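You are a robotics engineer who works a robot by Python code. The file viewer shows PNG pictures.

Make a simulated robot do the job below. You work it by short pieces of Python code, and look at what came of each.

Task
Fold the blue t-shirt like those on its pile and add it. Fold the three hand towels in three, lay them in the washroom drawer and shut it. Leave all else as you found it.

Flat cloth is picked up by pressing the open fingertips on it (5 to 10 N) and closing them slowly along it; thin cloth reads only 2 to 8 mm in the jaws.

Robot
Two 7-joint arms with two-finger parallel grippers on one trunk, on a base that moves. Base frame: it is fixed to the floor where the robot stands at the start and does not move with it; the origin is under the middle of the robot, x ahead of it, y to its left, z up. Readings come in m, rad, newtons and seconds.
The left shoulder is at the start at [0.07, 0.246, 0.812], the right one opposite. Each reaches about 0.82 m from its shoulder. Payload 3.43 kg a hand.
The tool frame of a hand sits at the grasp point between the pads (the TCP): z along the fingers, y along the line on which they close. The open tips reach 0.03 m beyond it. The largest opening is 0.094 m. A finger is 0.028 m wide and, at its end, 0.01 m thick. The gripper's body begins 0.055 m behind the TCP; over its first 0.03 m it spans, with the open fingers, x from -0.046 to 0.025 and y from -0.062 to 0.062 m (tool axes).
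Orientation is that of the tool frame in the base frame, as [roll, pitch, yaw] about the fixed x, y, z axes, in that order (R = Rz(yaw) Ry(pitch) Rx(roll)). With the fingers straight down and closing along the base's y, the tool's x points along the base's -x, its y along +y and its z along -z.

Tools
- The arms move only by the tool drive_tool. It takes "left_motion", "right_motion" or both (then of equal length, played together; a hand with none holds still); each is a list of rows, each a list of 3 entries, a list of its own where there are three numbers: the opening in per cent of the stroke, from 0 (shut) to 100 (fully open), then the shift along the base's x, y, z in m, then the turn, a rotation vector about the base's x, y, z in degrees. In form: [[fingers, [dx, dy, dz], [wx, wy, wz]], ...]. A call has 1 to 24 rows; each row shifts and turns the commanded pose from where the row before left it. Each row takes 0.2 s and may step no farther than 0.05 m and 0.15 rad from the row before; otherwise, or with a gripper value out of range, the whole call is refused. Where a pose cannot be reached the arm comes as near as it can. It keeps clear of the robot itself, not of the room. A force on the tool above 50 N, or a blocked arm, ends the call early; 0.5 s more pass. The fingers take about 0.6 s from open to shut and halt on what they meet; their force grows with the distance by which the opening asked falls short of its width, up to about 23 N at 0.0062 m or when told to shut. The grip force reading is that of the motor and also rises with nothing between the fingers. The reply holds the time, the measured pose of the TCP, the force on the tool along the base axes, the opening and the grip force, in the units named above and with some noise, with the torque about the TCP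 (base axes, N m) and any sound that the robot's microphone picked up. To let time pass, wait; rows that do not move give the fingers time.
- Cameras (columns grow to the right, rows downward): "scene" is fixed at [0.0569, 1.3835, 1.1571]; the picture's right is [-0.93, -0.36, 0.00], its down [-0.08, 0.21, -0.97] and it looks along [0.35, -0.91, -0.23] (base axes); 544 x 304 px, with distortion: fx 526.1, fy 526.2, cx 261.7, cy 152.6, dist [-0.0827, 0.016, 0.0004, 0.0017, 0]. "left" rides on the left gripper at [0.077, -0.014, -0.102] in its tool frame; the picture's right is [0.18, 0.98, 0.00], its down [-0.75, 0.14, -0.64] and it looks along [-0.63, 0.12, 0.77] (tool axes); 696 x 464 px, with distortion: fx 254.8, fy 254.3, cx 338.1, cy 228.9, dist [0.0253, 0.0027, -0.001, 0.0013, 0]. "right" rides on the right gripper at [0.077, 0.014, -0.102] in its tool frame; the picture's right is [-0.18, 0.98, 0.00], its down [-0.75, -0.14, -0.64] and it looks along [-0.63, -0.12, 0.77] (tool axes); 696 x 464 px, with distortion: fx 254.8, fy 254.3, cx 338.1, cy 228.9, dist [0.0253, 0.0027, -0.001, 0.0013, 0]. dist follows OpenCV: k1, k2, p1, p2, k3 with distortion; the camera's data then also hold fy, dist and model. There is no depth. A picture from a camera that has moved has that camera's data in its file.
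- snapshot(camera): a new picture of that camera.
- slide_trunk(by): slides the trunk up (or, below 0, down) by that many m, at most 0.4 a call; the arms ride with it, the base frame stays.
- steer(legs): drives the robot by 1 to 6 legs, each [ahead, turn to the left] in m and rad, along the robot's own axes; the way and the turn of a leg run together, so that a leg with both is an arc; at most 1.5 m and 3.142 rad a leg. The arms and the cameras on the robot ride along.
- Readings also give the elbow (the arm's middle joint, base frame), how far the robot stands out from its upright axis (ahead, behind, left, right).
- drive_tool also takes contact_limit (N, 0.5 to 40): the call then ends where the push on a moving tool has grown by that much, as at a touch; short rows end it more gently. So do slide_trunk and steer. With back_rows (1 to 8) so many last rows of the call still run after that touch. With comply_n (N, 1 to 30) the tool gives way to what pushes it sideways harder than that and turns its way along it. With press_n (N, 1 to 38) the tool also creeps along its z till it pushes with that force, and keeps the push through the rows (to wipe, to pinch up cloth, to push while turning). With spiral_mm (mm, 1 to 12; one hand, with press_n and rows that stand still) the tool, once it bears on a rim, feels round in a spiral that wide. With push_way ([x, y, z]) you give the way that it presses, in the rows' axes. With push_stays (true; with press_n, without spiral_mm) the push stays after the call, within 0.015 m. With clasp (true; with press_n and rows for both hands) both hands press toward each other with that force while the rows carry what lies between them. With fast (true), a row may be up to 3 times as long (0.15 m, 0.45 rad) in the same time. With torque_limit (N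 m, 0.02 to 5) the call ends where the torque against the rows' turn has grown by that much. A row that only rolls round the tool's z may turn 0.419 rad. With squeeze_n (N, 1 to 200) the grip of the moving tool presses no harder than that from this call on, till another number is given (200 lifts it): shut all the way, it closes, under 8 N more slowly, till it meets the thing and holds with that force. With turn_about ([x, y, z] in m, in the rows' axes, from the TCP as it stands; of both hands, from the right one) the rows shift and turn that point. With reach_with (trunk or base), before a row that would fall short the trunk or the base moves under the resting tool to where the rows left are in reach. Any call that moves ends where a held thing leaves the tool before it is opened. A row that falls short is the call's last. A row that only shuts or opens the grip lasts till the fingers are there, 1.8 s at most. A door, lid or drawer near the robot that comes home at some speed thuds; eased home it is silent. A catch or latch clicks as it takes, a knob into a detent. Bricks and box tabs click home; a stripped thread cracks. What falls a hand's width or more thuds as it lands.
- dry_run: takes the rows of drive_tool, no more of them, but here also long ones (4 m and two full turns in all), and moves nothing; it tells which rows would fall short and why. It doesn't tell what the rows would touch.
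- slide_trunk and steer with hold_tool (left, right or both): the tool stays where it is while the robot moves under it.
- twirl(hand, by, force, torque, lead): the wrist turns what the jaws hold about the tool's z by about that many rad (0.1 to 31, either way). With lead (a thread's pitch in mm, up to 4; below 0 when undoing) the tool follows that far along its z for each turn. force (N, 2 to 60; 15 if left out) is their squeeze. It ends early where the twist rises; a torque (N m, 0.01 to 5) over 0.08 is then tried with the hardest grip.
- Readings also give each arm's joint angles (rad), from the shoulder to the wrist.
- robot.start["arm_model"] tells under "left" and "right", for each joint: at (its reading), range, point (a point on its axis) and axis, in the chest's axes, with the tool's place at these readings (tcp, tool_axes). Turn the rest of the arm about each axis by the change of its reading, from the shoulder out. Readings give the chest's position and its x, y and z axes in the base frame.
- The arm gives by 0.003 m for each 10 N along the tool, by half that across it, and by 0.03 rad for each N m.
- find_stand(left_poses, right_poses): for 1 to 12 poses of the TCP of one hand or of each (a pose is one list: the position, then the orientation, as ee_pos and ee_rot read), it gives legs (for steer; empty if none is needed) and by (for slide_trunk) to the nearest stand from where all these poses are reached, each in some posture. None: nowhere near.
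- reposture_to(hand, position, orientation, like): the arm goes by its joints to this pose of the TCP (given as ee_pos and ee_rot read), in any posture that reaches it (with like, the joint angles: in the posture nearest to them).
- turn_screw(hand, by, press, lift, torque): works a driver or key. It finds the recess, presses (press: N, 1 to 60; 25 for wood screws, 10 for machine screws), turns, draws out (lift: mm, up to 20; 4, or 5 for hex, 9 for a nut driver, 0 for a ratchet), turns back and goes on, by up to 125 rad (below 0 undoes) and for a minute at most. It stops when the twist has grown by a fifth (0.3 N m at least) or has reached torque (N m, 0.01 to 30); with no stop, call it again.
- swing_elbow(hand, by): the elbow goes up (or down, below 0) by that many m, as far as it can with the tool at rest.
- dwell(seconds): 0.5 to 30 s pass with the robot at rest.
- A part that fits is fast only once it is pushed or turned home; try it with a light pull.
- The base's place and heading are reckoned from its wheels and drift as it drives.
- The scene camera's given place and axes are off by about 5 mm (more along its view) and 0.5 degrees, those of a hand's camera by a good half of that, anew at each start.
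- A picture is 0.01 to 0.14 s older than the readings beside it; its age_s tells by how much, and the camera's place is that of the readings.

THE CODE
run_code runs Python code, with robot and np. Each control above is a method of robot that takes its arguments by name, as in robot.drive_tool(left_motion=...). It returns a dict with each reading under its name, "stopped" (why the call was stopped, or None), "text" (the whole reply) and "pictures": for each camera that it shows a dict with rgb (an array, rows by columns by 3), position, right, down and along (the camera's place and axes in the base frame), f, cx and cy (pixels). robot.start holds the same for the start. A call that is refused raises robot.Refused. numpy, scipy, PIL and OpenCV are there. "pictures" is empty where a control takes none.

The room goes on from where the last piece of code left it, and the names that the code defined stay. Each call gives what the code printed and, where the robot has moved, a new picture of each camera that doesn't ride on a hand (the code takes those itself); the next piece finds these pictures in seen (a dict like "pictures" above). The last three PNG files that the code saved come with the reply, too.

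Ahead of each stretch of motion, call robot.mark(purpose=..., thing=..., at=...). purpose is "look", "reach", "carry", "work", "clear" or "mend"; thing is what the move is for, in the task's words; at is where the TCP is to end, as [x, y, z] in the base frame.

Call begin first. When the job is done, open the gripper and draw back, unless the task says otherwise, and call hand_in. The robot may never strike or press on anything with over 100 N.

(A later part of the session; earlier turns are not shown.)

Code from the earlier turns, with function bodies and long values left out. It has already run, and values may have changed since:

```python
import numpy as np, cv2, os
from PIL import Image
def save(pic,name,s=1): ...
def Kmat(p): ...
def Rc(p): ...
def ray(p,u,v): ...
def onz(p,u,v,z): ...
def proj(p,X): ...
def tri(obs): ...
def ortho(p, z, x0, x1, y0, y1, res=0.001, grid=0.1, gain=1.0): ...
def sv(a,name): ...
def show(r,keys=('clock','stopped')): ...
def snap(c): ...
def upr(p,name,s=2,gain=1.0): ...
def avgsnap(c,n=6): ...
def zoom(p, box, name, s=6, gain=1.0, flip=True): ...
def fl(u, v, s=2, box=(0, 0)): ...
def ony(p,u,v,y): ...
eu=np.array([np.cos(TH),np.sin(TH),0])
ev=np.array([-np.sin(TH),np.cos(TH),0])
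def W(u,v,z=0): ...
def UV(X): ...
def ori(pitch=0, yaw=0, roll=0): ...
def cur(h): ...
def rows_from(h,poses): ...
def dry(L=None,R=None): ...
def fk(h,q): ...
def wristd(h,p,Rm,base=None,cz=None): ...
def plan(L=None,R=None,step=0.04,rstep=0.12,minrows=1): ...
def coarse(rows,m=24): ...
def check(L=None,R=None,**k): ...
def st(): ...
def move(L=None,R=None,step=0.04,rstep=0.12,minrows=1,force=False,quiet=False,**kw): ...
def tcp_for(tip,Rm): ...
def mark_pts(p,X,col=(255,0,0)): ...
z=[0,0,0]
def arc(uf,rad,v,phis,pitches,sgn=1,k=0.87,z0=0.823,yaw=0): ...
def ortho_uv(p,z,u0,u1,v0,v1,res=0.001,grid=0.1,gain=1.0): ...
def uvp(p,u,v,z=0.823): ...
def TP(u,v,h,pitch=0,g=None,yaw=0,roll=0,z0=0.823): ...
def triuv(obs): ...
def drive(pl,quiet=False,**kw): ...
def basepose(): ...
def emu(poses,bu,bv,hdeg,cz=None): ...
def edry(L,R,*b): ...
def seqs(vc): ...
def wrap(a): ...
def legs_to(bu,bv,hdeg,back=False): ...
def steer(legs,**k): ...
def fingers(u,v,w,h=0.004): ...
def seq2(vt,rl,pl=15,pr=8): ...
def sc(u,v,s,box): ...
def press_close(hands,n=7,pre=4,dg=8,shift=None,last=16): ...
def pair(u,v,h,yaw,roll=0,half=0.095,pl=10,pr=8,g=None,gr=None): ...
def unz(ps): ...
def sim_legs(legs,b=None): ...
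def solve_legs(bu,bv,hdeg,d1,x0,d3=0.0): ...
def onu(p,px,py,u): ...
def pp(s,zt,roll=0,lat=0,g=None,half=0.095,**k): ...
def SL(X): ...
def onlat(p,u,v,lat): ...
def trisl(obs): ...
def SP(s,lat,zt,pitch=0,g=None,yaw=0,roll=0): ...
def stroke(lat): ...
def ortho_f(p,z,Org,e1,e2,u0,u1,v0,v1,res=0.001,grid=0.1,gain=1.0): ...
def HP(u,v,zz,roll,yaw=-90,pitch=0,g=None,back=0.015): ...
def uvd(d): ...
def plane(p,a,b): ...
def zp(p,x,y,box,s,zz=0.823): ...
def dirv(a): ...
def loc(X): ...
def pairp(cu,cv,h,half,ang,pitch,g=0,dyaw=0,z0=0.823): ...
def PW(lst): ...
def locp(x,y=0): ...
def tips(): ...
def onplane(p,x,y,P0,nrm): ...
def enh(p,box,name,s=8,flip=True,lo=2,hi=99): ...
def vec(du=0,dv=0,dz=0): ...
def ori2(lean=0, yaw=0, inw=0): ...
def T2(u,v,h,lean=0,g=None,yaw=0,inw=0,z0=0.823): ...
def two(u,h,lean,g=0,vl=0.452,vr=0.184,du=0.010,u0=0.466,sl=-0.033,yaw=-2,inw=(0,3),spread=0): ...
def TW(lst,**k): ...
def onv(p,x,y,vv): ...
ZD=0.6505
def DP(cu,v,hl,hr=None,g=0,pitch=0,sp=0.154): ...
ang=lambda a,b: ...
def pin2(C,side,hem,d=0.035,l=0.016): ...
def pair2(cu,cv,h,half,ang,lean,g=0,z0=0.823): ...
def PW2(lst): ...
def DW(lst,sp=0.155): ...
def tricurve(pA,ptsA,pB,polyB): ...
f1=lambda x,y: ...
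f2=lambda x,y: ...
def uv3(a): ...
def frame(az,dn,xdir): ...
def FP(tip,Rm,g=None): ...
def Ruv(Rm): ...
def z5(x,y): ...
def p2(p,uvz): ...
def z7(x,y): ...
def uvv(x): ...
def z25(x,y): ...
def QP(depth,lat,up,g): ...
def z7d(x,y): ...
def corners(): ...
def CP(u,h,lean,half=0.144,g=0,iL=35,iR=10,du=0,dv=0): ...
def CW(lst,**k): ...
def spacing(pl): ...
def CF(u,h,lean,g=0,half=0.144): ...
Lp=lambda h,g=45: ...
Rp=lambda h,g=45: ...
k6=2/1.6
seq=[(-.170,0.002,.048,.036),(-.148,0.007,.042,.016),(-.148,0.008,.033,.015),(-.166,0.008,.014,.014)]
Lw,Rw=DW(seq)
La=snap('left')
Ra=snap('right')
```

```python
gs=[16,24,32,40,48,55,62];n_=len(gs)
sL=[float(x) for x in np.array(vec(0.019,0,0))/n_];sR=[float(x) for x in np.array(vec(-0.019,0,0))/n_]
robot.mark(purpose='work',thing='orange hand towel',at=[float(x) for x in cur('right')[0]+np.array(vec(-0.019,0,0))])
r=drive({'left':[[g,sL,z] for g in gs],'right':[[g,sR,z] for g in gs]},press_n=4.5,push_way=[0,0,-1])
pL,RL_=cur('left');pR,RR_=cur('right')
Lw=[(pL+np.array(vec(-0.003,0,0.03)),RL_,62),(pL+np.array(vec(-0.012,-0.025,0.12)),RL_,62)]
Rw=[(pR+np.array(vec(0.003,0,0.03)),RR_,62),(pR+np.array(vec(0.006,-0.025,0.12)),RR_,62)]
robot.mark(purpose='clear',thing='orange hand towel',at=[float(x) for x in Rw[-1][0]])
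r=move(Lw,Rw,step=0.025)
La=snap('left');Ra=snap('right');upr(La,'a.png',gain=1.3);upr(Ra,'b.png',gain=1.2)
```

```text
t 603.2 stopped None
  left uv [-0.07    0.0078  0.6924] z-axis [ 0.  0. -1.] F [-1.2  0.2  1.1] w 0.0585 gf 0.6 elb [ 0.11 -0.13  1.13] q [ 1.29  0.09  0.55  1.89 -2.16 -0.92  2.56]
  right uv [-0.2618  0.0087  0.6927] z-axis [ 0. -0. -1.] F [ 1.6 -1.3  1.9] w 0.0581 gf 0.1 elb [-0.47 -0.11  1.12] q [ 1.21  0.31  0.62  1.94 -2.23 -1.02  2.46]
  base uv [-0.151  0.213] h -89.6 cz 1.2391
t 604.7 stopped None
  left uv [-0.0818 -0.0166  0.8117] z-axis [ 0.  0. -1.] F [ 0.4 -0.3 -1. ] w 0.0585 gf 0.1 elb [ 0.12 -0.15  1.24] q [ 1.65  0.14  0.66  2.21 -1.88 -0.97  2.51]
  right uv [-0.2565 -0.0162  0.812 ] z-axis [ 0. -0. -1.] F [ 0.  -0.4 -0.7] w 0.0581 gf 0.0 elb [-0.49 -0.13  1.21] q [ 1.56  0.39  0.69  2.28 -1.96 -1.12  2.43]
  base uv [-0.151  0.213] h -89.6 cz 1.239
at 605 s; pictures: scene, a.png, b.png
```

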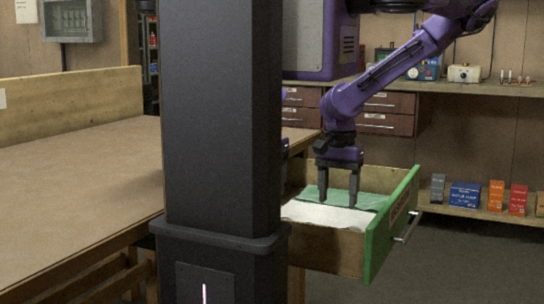

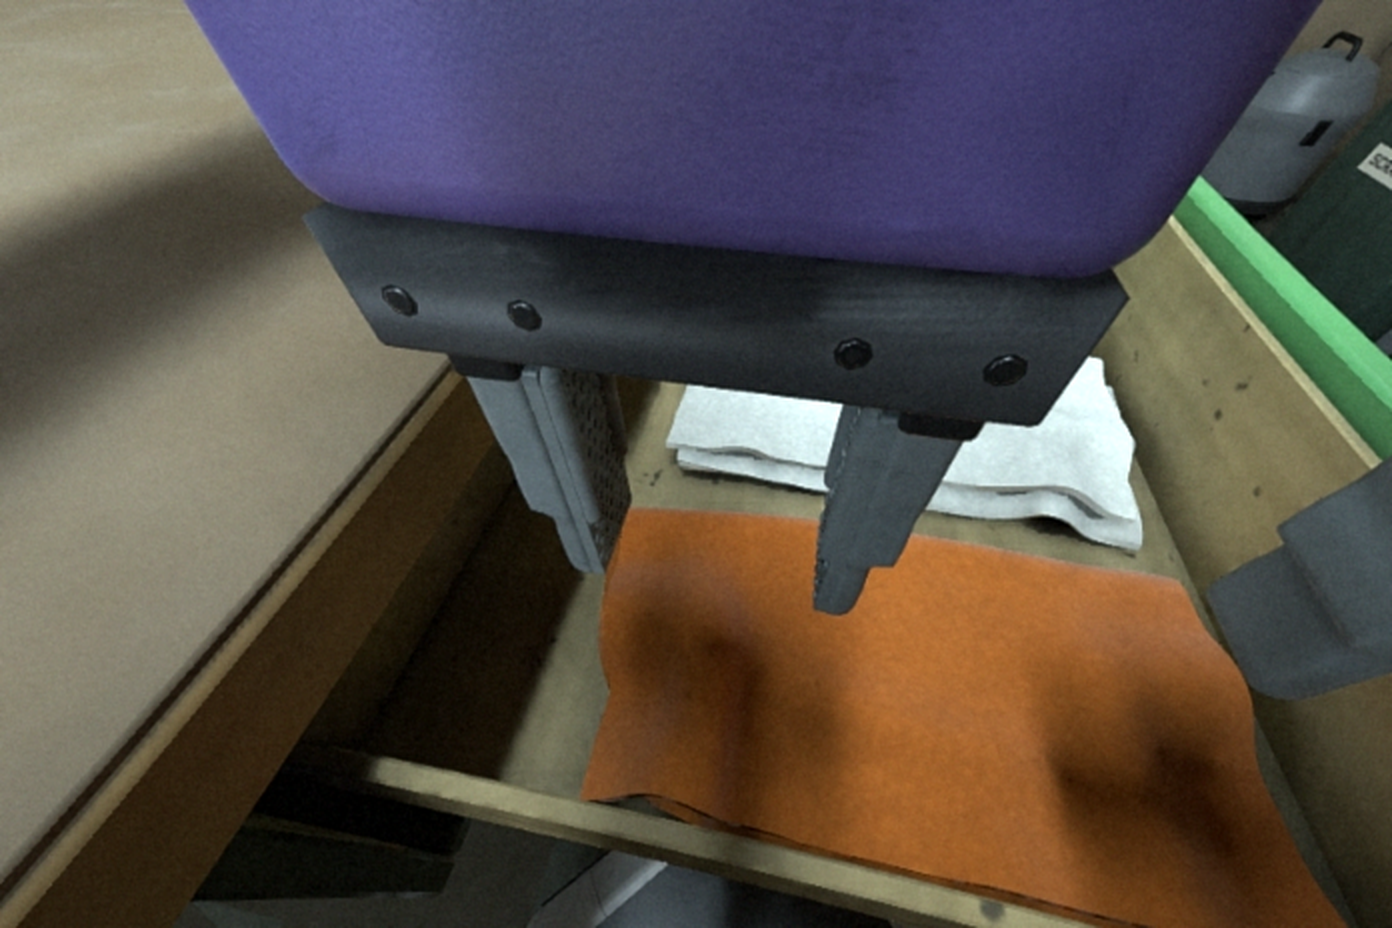

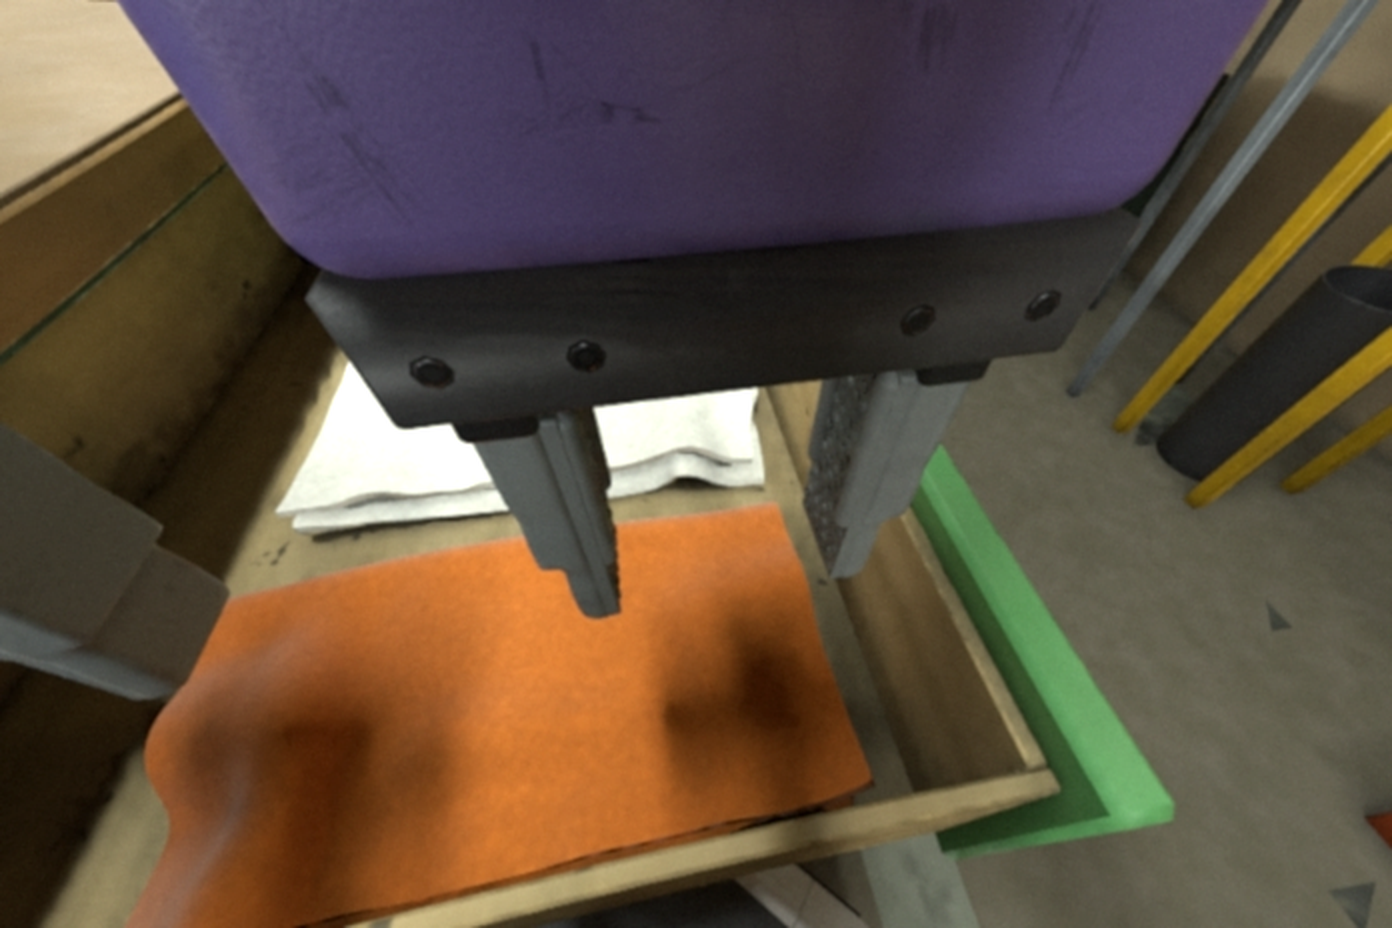

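```python
La=avgsnap('left');Ra=avgsnap('right')
def gam(p,box,name,s=6,g=0.6):
    a=p['rgb'][::-1,::-1].astype(float)[box[1]:box[3],box[0]:box[2]];a=255*(a/np.percentile(a,99.5)).clip(0,1)**g
    Image.fromarray(a.astype(np.uint8)).resize((a.shape[1]*s,a.shape[0]*s),Image.BICUBIC).save(name)
gam(La,(270,240,440,440),'a.png',5);gam(Ra,(40,280,220,464),'b.png',5)
print('corners',uvp(La,583,798,0.665),uvp(La,632,508,0.666),uvp(La,1178,580,0.666),uvp(Ra,778,505,0.666),uvp(Ra,872,783,0.668))
print(tricurve(La,[fl(*a) for a in [(625,530),(610,570),(601,620),(603,660),(609,690),(597,740)]],Ra,[fl(*a) for a in [(228,603),(200,660),(165,710),(146,750),(150,780),(168,810),(165,850),(128,925)]]))
```

```text
corners [-0.039  0.038] [-0.016 -0.104] [-0.313 -0.114] [-0.312 -0.108] [-0.312  0.036]
[(array([-0.014, -0.094,  0.657]), 0.0), (array([-0.015, -0.066,  0.66 ]), 0.0), (array([-0.023, -0.033,  0.671]), 0.0), (array([-0.027, -0.018,  0.661]), 0.0), (array([-0.034, -0.005,  0.659]), 0.0), (array([-0.035,  0.016,  0.658]), 0.0001)]
at 605 s; pictures: a.png, b.png
```

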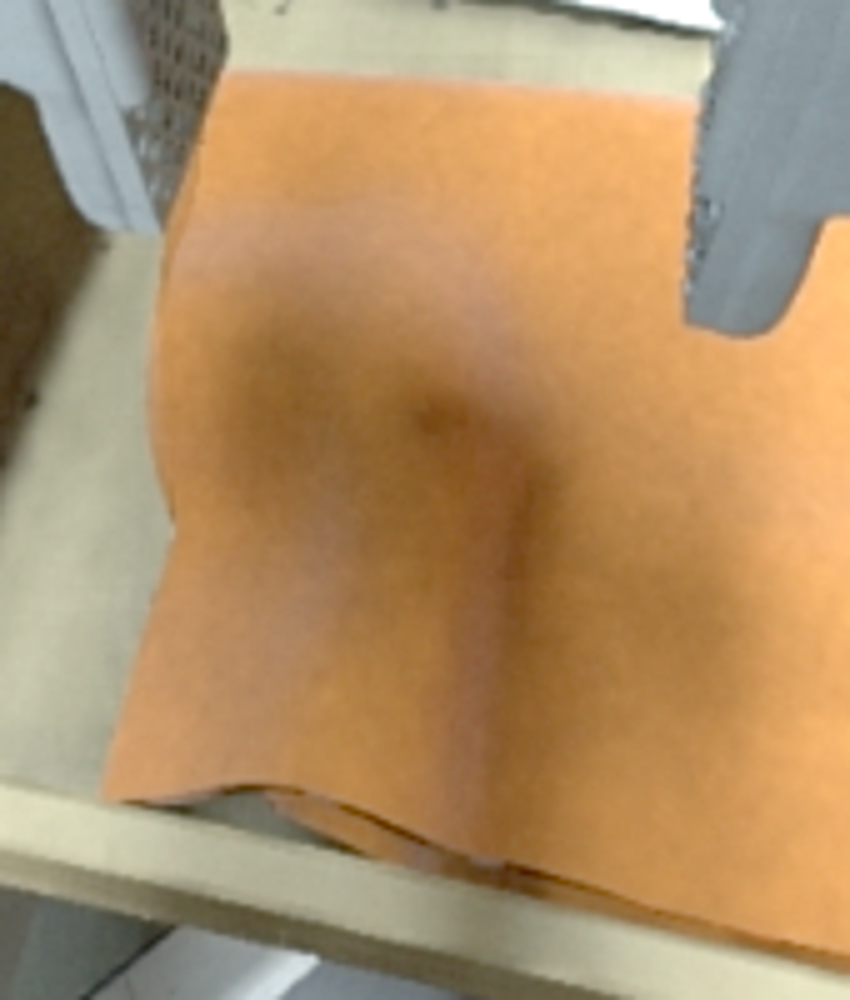

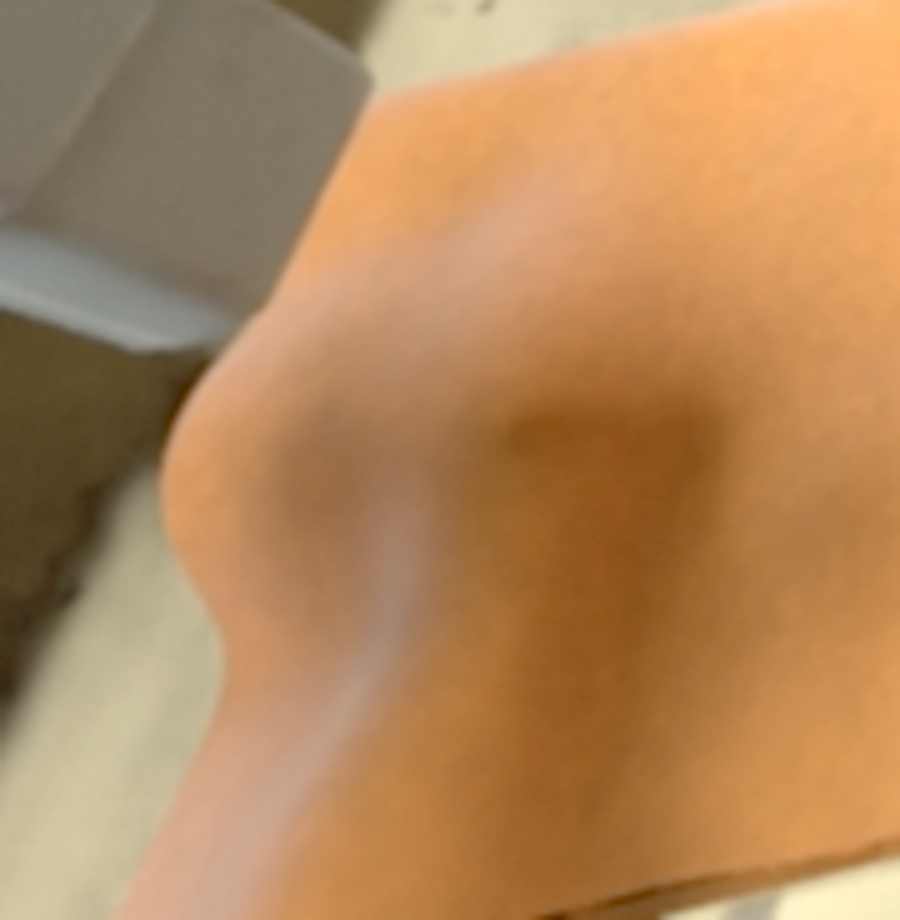

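```python
import cv2
from scipy.ndimage import gaussian_filter,uniform_filter
def stack(cam,n=12):
    ps=[snap(cam) for i in range(n)];p=dict(ps[0]);p['g']=np.mean([q['rgb'].astype(float).mean(2) for q in ps],0);return p
PLs=stack('left');PRs=stack('right')
us=np.arange(0.0,-0.33,-0.001);vs=np.arange(-0.13,0.05,0.001)
UU,VV=np.meshgrid(us,vs)
O=W(0,0,0)
def warp(p,zz):
    X=O+UU.ravel()[:,None]*eu+VV.ravel()[:,None]*ev+np.array([0,0,zz])
    q=proj(p,X).astype(np.float32);return cv2.remap(np.log(p['g']+3).astype(np.float32),q[:,0].reshape(UU.shape),q[:,1].reshape(UU.shape),cv2.INTER_LINEAR)
zs=np.arange(0.648,0.70,0.001);sc_=[]
for zz in zs:
    A_=warp(PLs,zz);B_=warp(PRs,zz)
    A_=gaussian_filter(A_,1.3)-gaussian_filter(A_,5);B_=gaussian_filter(B_,1.0)-gaussian_filter(B_,5)
    sc_.append(gaussian_filter(A_*B_,7)/np.sqrt(gaussian_filter(A_*A_,7)*gaussian_filter(B_*B_,7)+1e-12))
sc_=np.array(sc_);H=(zs[sc_.argmax(0)]-0.651)*1000;C_=sc_.max(0)
np.set_printoptions(linewidth=220)
print('u',us[20:310:15].round(3))
for i in range(30,170,12): print(round(vs[i],3),' '.join(('%3d'%H[i,j]) if C_[i,j]>0.55 else '  .' for j in range(20,310,15)))
```

```text
u [-0.02  -0.035 -0.05  -0.065 -0.08  -0.095 -0.11  -0.125 -0.14  -0.155 -0.17  -0.185 -0.2   -0.215 -0.23  -0.245 -0.26  -0.275 -0.29  -0.305]
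-0.1   3   5  10   .   .   .  48   .   .   .   .   .   .   .   .  22  28  30  17   .
-0.088   4   7  12   .   .   .   .   .   .   .   .   .   .   .   .   .   .   .  18  22
-0.076   6   9  13  14   .   .   .   .   .   .   .   .   .   .   .   .   .   .  21  23
-0.064   .  12   .  20   .   .   .   .   .   .   .   .   .   .   .   .   .   .  25  25
-0.052   .   .   .  23  37   .   .   .   .   .   .   .   .   .   .   .   .   .  23  24
-0.04   .   .  24  35  42   .  13   .   .   .   .   .   .   .  10  18  20   .   .  21
-0.028   .   .  24  33  26  14  14  12  12  13   .   .   .  10   9  12  17  17   .  12
-0.016   .   .  21   .  25  14  13  12  14  15   .   .   .  11  11  12  13  15  12  21
-0.004   .   .   .  19   .  17  13  12  14  14   .   .   .  11  12  12  10  17  15   .
0.008   .   .   .   .   .   .  16  11  11  12  11   .   .  11  11  11   .   .   .   .
0.02   .   .   .   2  26   .   .   .   .   .   .   .   .   .   .   .   .   .   .   .
0.032   .   .   .   .  30   .   .   .  -3   .   .   .   .   .   .   .   .   .   .   .
at 605 s; pictures: none, as the robot has not moved
```

```python
for roll in (50,55,60,65):
    hv=-0.2
    Rw=[HP(-0.389-0.03,-0.10,0.87,15,g=50,back=0.015),HP(-0.389-0.10,hv,0.80,38,g=42,back=0.015),HP(-0.389,hv,0.673,roll,g=42,back=0.075),HP(-0.389,hv,0.673,roll,g=33,back=0.015),HP(-0.029,hv,0.673,roll,g=33,back=0.015),HP(-0.029,hv,0.673,roll,g=42,back=0.09)]
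    Lw=[TP(-0.1,-0.05,0.30,0,62,yaw=-90,z0=ZD)]+[TP(0.08,-0.17,0.15,0,62,yaw=-90)]*5
    print(roll,dry(Lw,Rw),[wristd('right',*a[:2]) for a in Rw])
print([UV(a[0]).round(3) for a in Rw],Ruv(Rw[-1][1]))
```

```text
50 every row is in reach [0.305, 0.491, 0.558, 0.572, 0.591, 0.538]
55 every row is in reach [0.305, 0.491, 0.576, 0.586, 0.598, 0.548]
60 every row is in reach [0.305, 0.491, 0.595, 0.6, 0.606, 0.56]
65 every row is in reach [0.305, 0.491, 0.614, 0.615, 0.616, 0.574]
[array([-0.423, -0.1  ,  0.884]), array([-0.498, -0.2  ,  0.812]), array([-0.457, -0.2  ,  0.705]), array([-0.403, -0.2  ,  0.679]), array([-0.043, -0.2  ,  0.679]), array([-0.111, -0.2  ,  0.711])] [[ 0.     1.     0.   ]
 [ 0.423 -0.     0.906]
 [ 0.906 -0.    -0.423]]
at 605 s; pictures: scene
```

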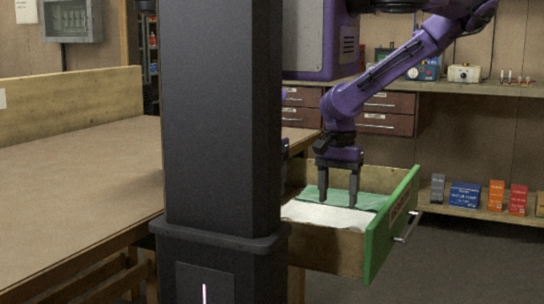

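```python
LD=lambda u,h,g,v=-0.002:TP(u,v,h,0,g,yaw=-90,z0=ZD)
Lw=[LD(-0.13,0.10,80,-0.008),LD(-0.170,0.05,90),LD(-0.170,0.019,90)]
Rw=[HP(-0.33,-0.04,0.835,5,g=55,back=0.015),HP(-0.42,-0.09,0.86,18,g=48,back=0.015),HP(-0.45,-0.12,0.85,26,g=42,back=0.015)]
robot.mark(purpose='mend',thing='orange hand towel',at=[float(x) for x in Lw[-1][0]])
r=move(Lw,Rw,step=0.025)
La=snap('left');Ra=snap('right');upr(La,'a.png',s=1.6,gain=1.3);upr(Ra,'b.png',s=1.6)
```

```text
t 607.7 stopped None
  left uv [-0.1698 -0.0023  0.6996] z-axis [-0. -0. -1.] F [ 0.  -0.9 -0.1] w 0.0855 gf 0.0 elb [ 0.03 -0.12  1.13] q [ 1.27 -0.16  0.65  1.69 -1.87 -0.94  2.46]
  right uv [-0.4575 -0.1205  0.8627] z-axis [ 0.44 -0.   -0.9 ] F [ 0.4 -0.2 -0.5] w 0.0391 gf 0.0 elb [-0.68  0.07  1.27] q [ 2.44  1.32 -0.07  2.12 -1.06 -0.66  0.44]
  base uv [-0.151  0.213] h -89.6 cz 1.238
at 608 s; pictures: scene, a.png, b.png
```

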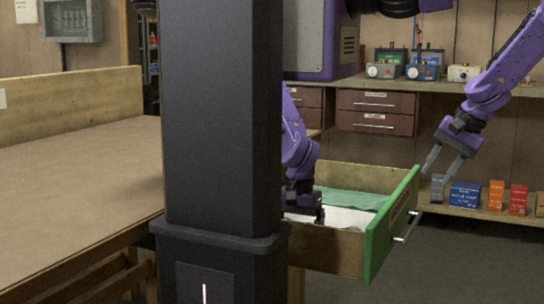

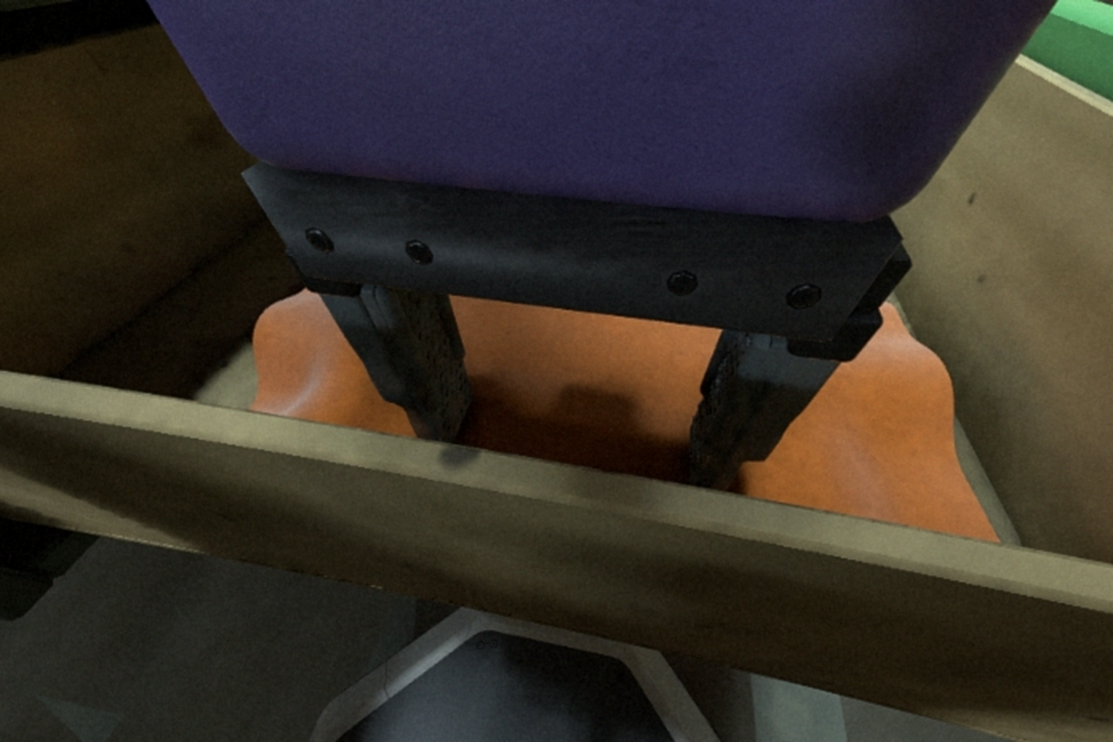

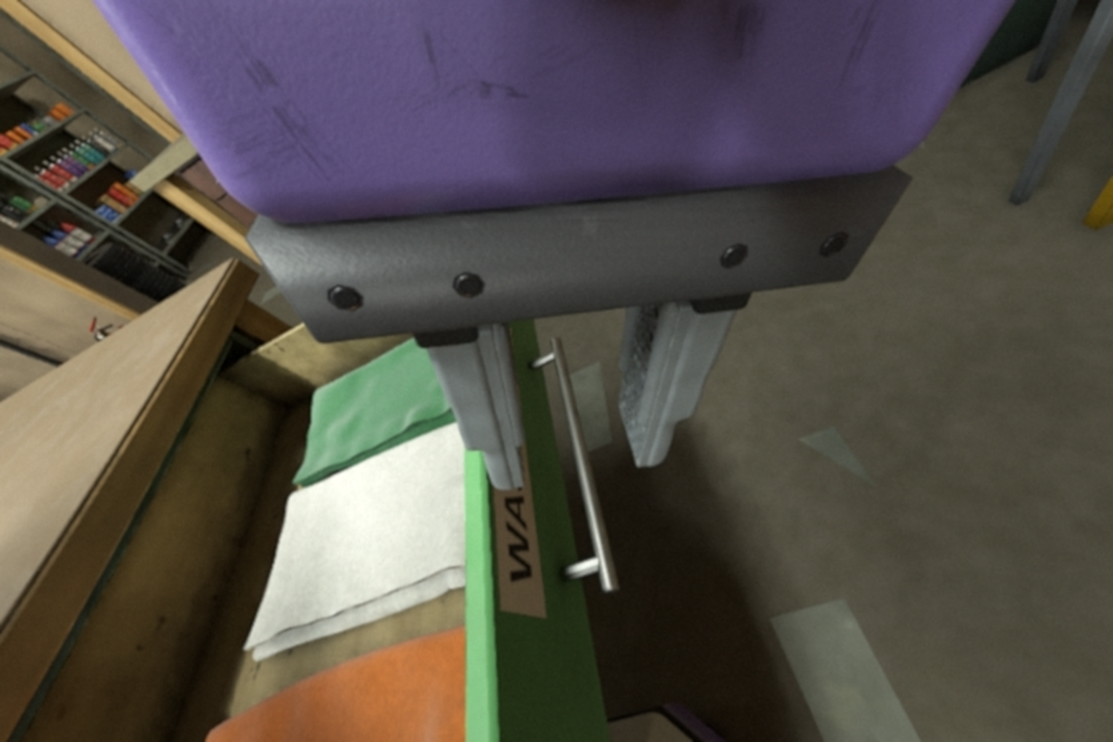

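```python
r=drive({'left':[[90,z,z]]*4},quiet=True,press_n=6,push_way=[0,0,-1],push_stays=True)
print(r['left_ft_force'],cur('left')[0][2])
if r['left_ft_force'][2]<3.5:
    r=drive({'left':[[90,z,z]]*2},quiet=True,press_n=6,push_way=[0,0,-1],push_stays=True);print(r['left_ft_force'],cur('left')[0][2])
gs=list(np.linspace(90,28,8)[1:]);s_=[float(x) for x in np.array(vec(-0.029,0,0))/7]
r=drive({'left':[[float(g),s_,z] for g in gs]},press_n=6,push_way=[0,0,-1],push_stays=True)
Lm=avgsnap('left');gam(Lm,(90,150,620,380),'a.png',3)
```

```text
[-0.7, -0.8, 0.8] 0.6928
[0.1, -0.9, 2.2] 0.6915
t 611.8 stopped None
  left uv [-0.1972 -0.0024  0.6898] z-axis [-0. -0. -1.] F [ 3.2 -1.1  5.6] w 0.0251 gf 3.5 elb [ 0.01 -0.11  1.12] q [ 1.22 -0.24  0.66  1.57 -1.81 -0.94  2.42]
  right uv [-0.4569 -0.1202  0.8631] z-axis [ 0.44 -0.   -0.9 ] F [ 0.3  0.2 -0.4] w 0.0391 gf 0.0 elb [-0.68  0.07  1.27] q [ 2.44  1.32 -0.07  2.12 -1.06 -0.66  0.44]
  base uv [-0.151  0.213] h -89.6 cz 1.2381
at 612 s; pictures: scene, a.png
```

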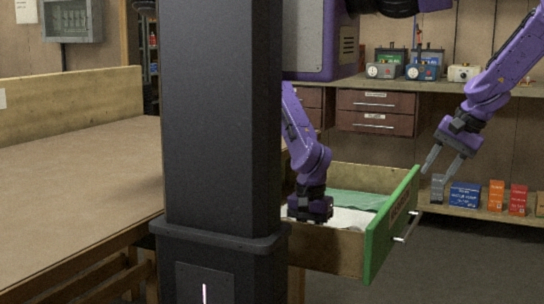

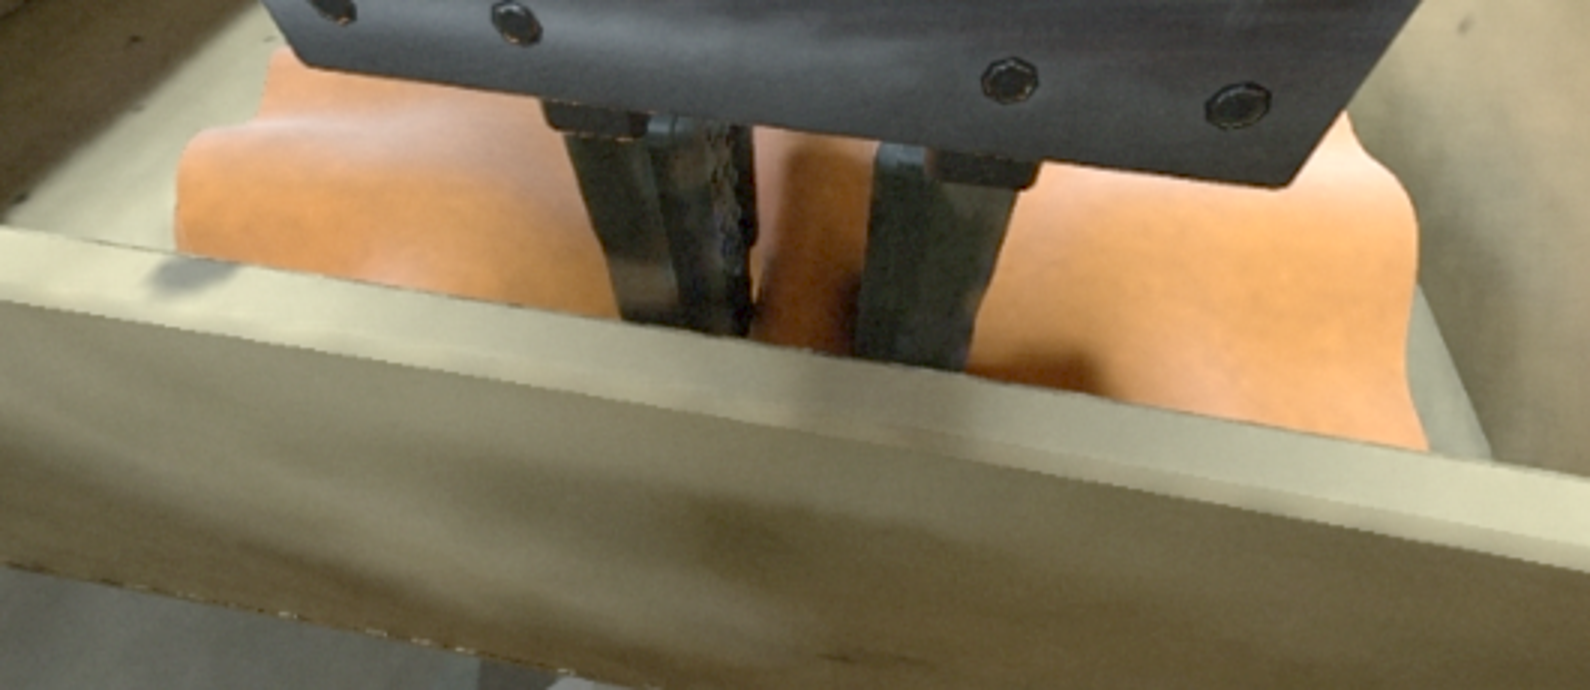

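```python
def z3(x,y): return ((x/3+90)*2,(y/3+150)*2)
print([uvp(Lm,*z3(*a),zz) for a,zz in [((275,55),0.662),((255,118),0.662),((190,140),0.68),((176,245),0.665)]])
print([uvp(Lm,*z3(*a),zz) for a,zz in [((1345,115),0.662),((1415,230),0.675),((1408,360),0.663),((1427,448),0.663)]])
Rm_=avgsnap('right');gam(Rm_,(80,300,340,464),'b.png',5)
enh(Lm,(110,150,330,290),'a.png',s=6)
```

```text
[array([-0.037, -0.077]), array([-0.048, -0.052]), array([-0.063, -0.025]), array([-0.062, -0.008])]
[array([-0.324, -0.105]), array([-0.316, -0.051]), array([-0.315, -0.027]), array([-0.312, -0.008])]
at 612 s; pictures: b.png, a.png
```

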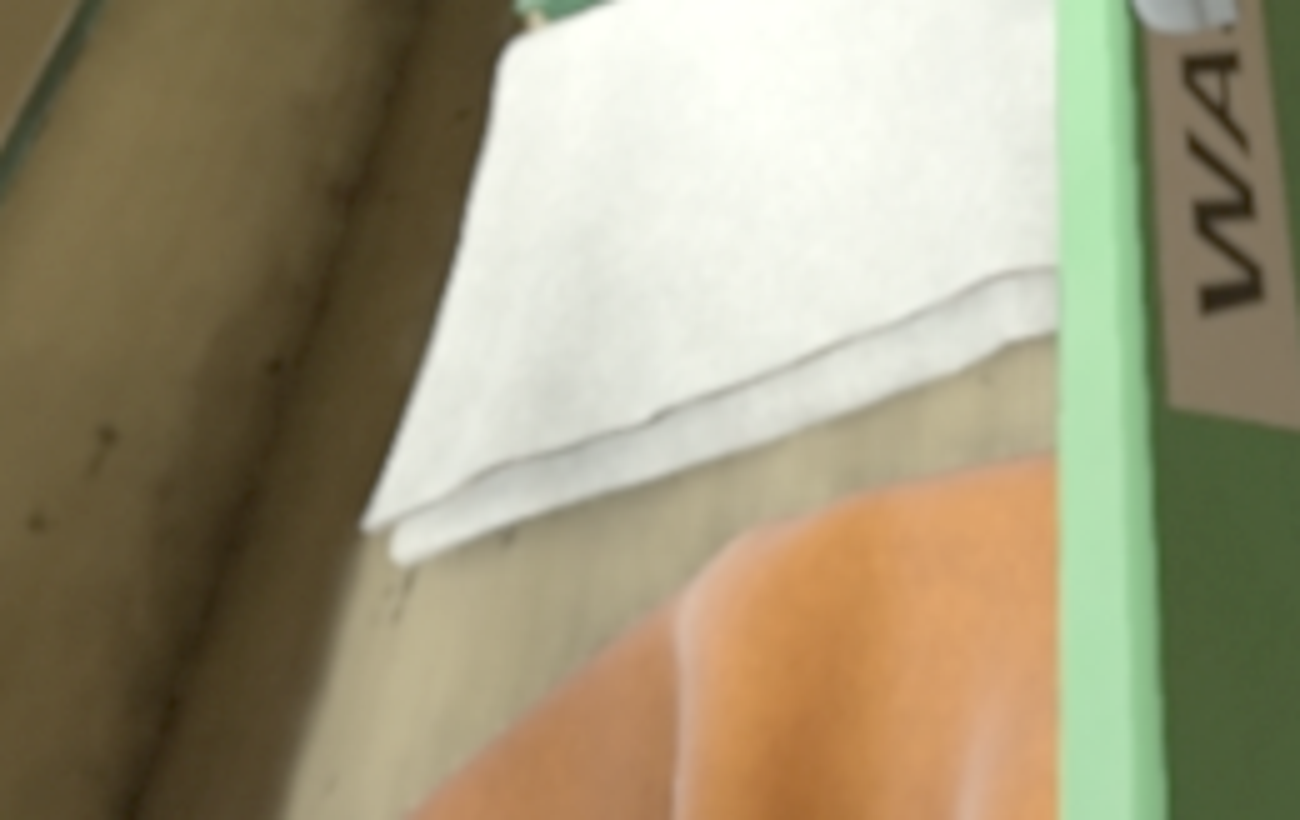

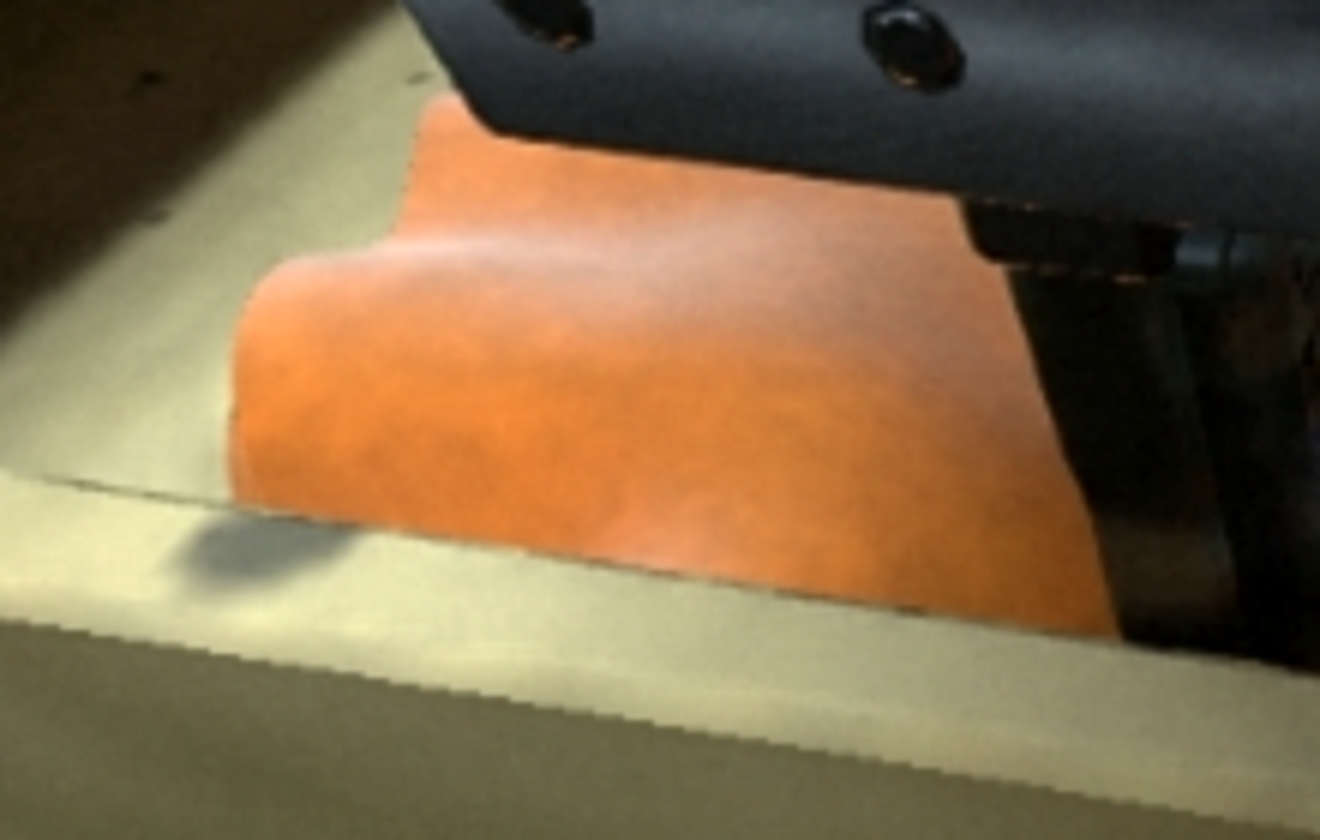

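```python
gs=list(np.linspace(28,92,8)[1:]);s_=[float(x) for x in np.array(vec(0.030,0,0))/7]
r=drive({'left':[[float(g),s_,z] for g in gs]},press_n=6,push_way=[0,0,-1])
r=move([LD(-0.167,0.035,92,-0.004),LD(-0.165,0.062,92,-0.045)],None,step=0.02)
Ln=avgsnap('left');gam(Ln,(120,170,660,464),'a.png',3)
```

```text
t 613.7 stopped None
  left uv [-0.1704 -0.0021  0.6898] z-axis [-0.01  0.   -1.  ] F [-2.8 -0.3  5.2] w 0.0855 gf 0.0 elb [ 0.03 -0.12  1.13] q [ 1.25 -0.18  0.63  1.66 -1.88 -0.91  2.45]
  right uv [-0.4572 -0.1203  0.8629] z-axis [ 0.44 -0.   -0.9 ] F [ 0.3  0.2 -0.2] w 0.0391 gf 0.1 elb [-0.68  0.07  1.27] q [ 2.44  1.32 -0.07  2.12 -1.06 -0.66  0.44]
  base uv [-0.151  0.213] h -89.6 cz 1.238
t 615.0 stopped None
  left uv [-0.1632 -0.0453  0.7403] z-axis [ 0.01 -0.   -1.  ] F [ 0.  -0.6 -0.2] w 0.0866 gf 0.1 elb [ 0.05 -0.14  1.18] q [ 1.43 -0.11  0.7   1.77 -1.74 -0.92  2.34]
  right uv [-0.457  -0.1205  0.863 ] z-axis [ 0.44 -0.   -0.9 ] F [ 0.2 -0.1 -0.3] w 0.0391 gf 0.0 elb [-0.68  0.07  1.27] q [ 2.44  1.32 -0.07  2.12 -1.06 -0.66  0.44]
  base uv [-0.151  0.213] h -89.6 cz 1.2378
at 615 s; pictures: scene, a.png
```

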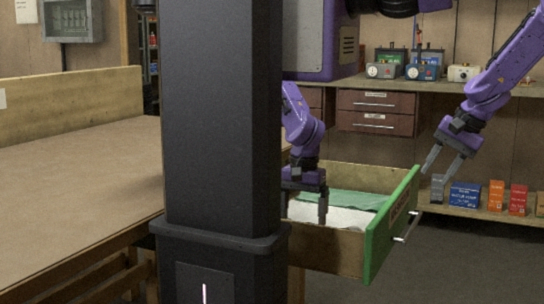

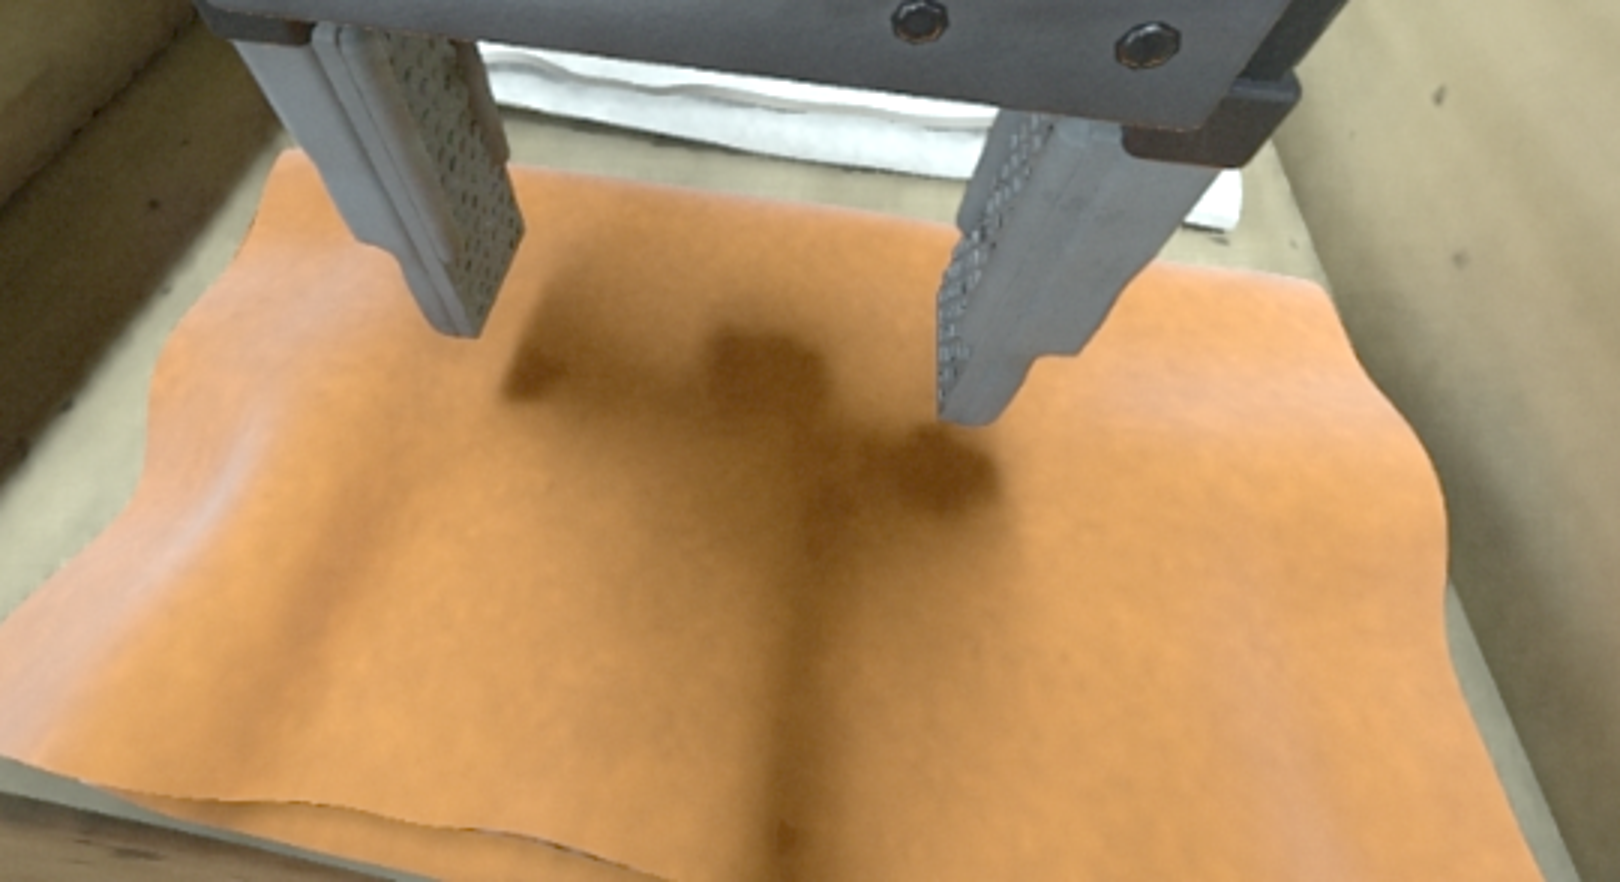

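```python
def z3n(x,y): return ((x/3+120)*2,(y/3+170)*2)
print('foot',[uvp(Ln,*z3n(*a),0.664) for a in [(420,450),(330,580),(240,760)]])
print('crest',[uvp(Ln,*z3n(*a),0.682) for a in [(255,440),(190,540),(60,730)]])
print('hem',[uvp(Ln,*z3n(*a),0.668) for a in [(300,802),(480,830),(660,878)]],'near fold end',uvp(Ln,*z3n(100,787),0.675))
print('far edge',[uvp(Ln,*z3n(*a),0.665) for a in [(285,150),(600,178),(900,217),(1320,283)]],'white',[uvp(Ln,*z3n(*a),0.655) for a in [(600,118),(950,175),(1238,228)]])
print('left end',[uvp(Ln,*z3n(*a),0.66) for a in [(245,250),(140,490),(0,625)]])
```

```text
foot [array([-0.098, -0.025]), array([-0.092,  0.004]), array([-0.091,  0.035])]
crest [array([-0.071, -0.016]), array([-0.07 ,  0.005]), array([-0.068,  0.035])]
hem [array([-0.106,  0.038]), array([-0.139,  0.036]), array([-0.171,  0.037])] near fold end [-0.075  0.041]
far edge [array([-0.016, -0.109]), array([-0.117, -0.115]), array([-0.208, -0.115]), array([-0.32 , -0.113])] white [array([-0.106, -0.15 ]), array([-0.225, -0.144]), array([-0.31 , -0.138])]
left end [array([-0.022, -0.074]), array([-0.037, -0.007]), array([-0.027,  0.022])]
at 615 s; pictures: none, as the robot has not moved
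```

```python
Lw=[LD(-0.135,0.035,58,0.0),LD(-0.131,0.014,58,0.005)]
robot.mark(purpose='mend',thing='orange hand towel',at=[float(x) for x in Lw[-1][0]])
r=move(Lw,None,step=0.02)
r=press_close(['left'],n=8,pre=3,dg=8,shift={'left':vec(-0.016,0,0)},last=22)
Lo=avgsnap('left');gam(Lo,(90,150,620,380),'a.png',3)
```

```text
t 616.4 stopped None
  left uv [-0.131   0.005   0.6947] z-axis [ 0.  0. -1.] F [-0.4 -0.4  0.5] w 0.0543 gf 0.0 elb [ 0.05 -0.12  1.14] q [ 1.3  -0.1   0.58  1.78 -1.99 -0.9   2.54]
  right uv [-0.4571 -0.1205  0.863 ] z-axis [ 0.44 -0.   -0.9 ] F [ 0.4  0.2 -0.4] w 0.0391 gf 0.1 elb [-0.68  0.07  1.27] q [ 2.44  1.32 -0.08  2.12 -1.06 -0.66  0.44]
  base uv [-0.151  0.213] h -89.6 cz 1.2379
pressed [('left', 0.6904, [-0.6, -1.5, 5.5])]
t 619.9 stopped None
  left uv [-0.146   0.0051  0.6896] z-axis [ 0.  0. -1.] F [ 3.6 -1.1  7.3] w 0.0148 gf 22.0 elb [ 0.04 -0.12  1.13] q [ 1.28 -0.14  0.59  1.72 -1.94 -0.9   2.51]
  right uv [-0.4568 -0.1202  0.8631] z-axis [ 0.44 -0.   -0.9 ] F [ 0.3 -0.1 -0.3] w 0.0391 gf 0.1 elb [-0.68  0.07  1.27] q [ 2.44  1.32 -0.07  2.12 -1.06 -0.66  0.44]
  base uv [-0.151  0.213] h -89.6 cz 1.2379
at 620 s; pictures: scene, a.png
```

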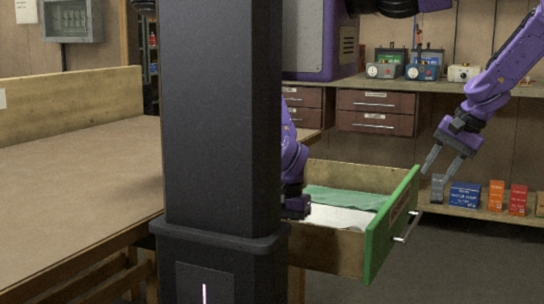

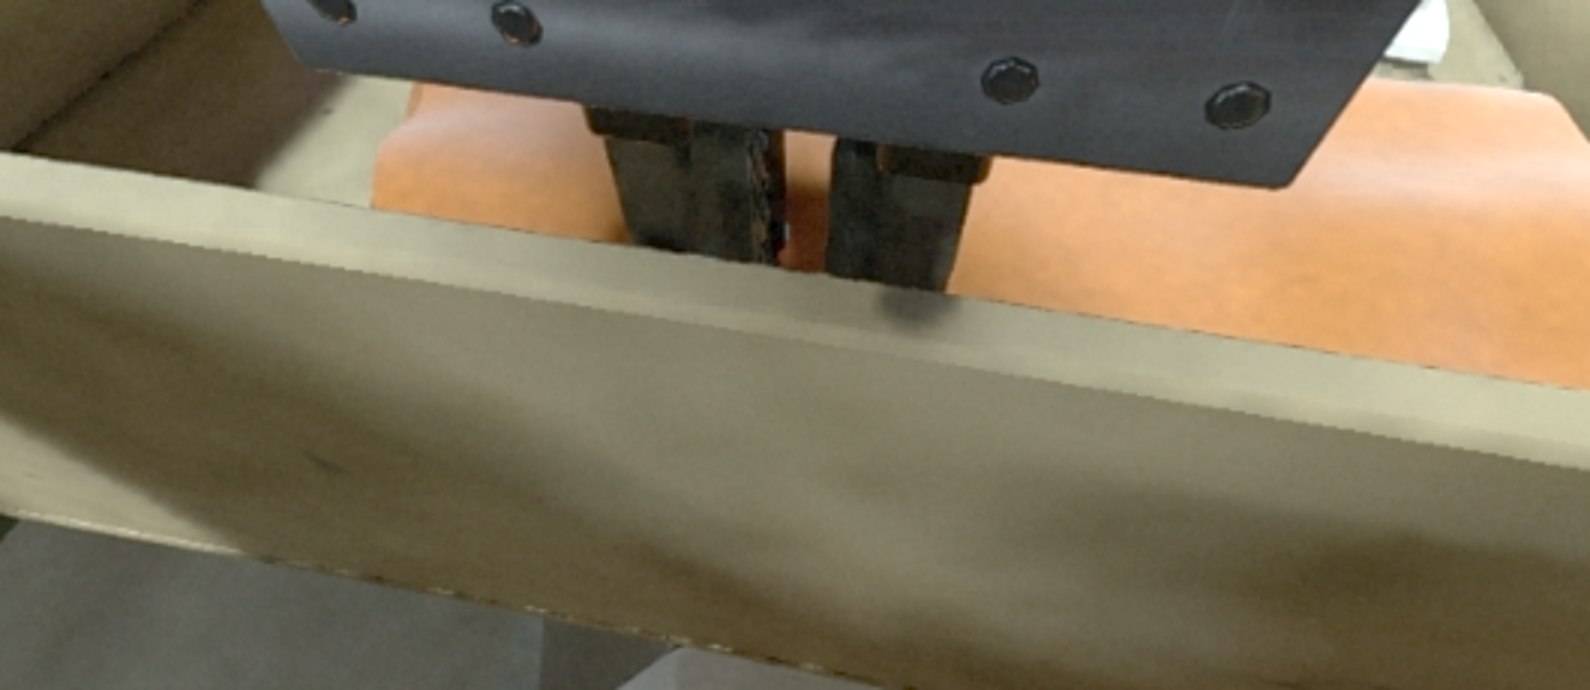

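```python
Lw=[LD(-0.152,0.04,0,-0.002),LD(-0.168,0.078,0,-0.022)]
robot.mark(purpose='mend',thing='orange hand towel',at=[float(x) for x in Lw[-1][0]])
r=move(Lw,None,step=0.014)
Lp_=avgsnap('left');gam(Lp_,(120,170,620,464),'a.png',3)
S=avgsnap('scene');zoom(S,(270,160,400,260),'b.png',s=8,flip=False)
```

```text
t 621.8 stopped None
  left uv [-0.1686 -0.022   0.756 ] z-axis [-0.01 -0.01 -1.  ] F [ 0.3 -0.3 -1.1] w 0.0141 gf 20.6 elb [ 0.03 -0.14  1.19] q [ 1.48 -0.14  0.7   1.85 -1.76 -0.93  2.46]
  right uv [-0.457  -0.1204  0.863 ] z-axis [ 0.44 -0.   -0.9 ] F [ 0.1  0.1 -0.4] w 0.0391 gf 0.0 elb [-0.68  0.07  1.27] q [ 2.44  1.32 -0.08  2.12 -1.06 -0.66  0.44]
  base uv [-0.151  0.213] h -89.6 cz 1.2378
at 622 s; pictures: scene, a.png, b.png
```

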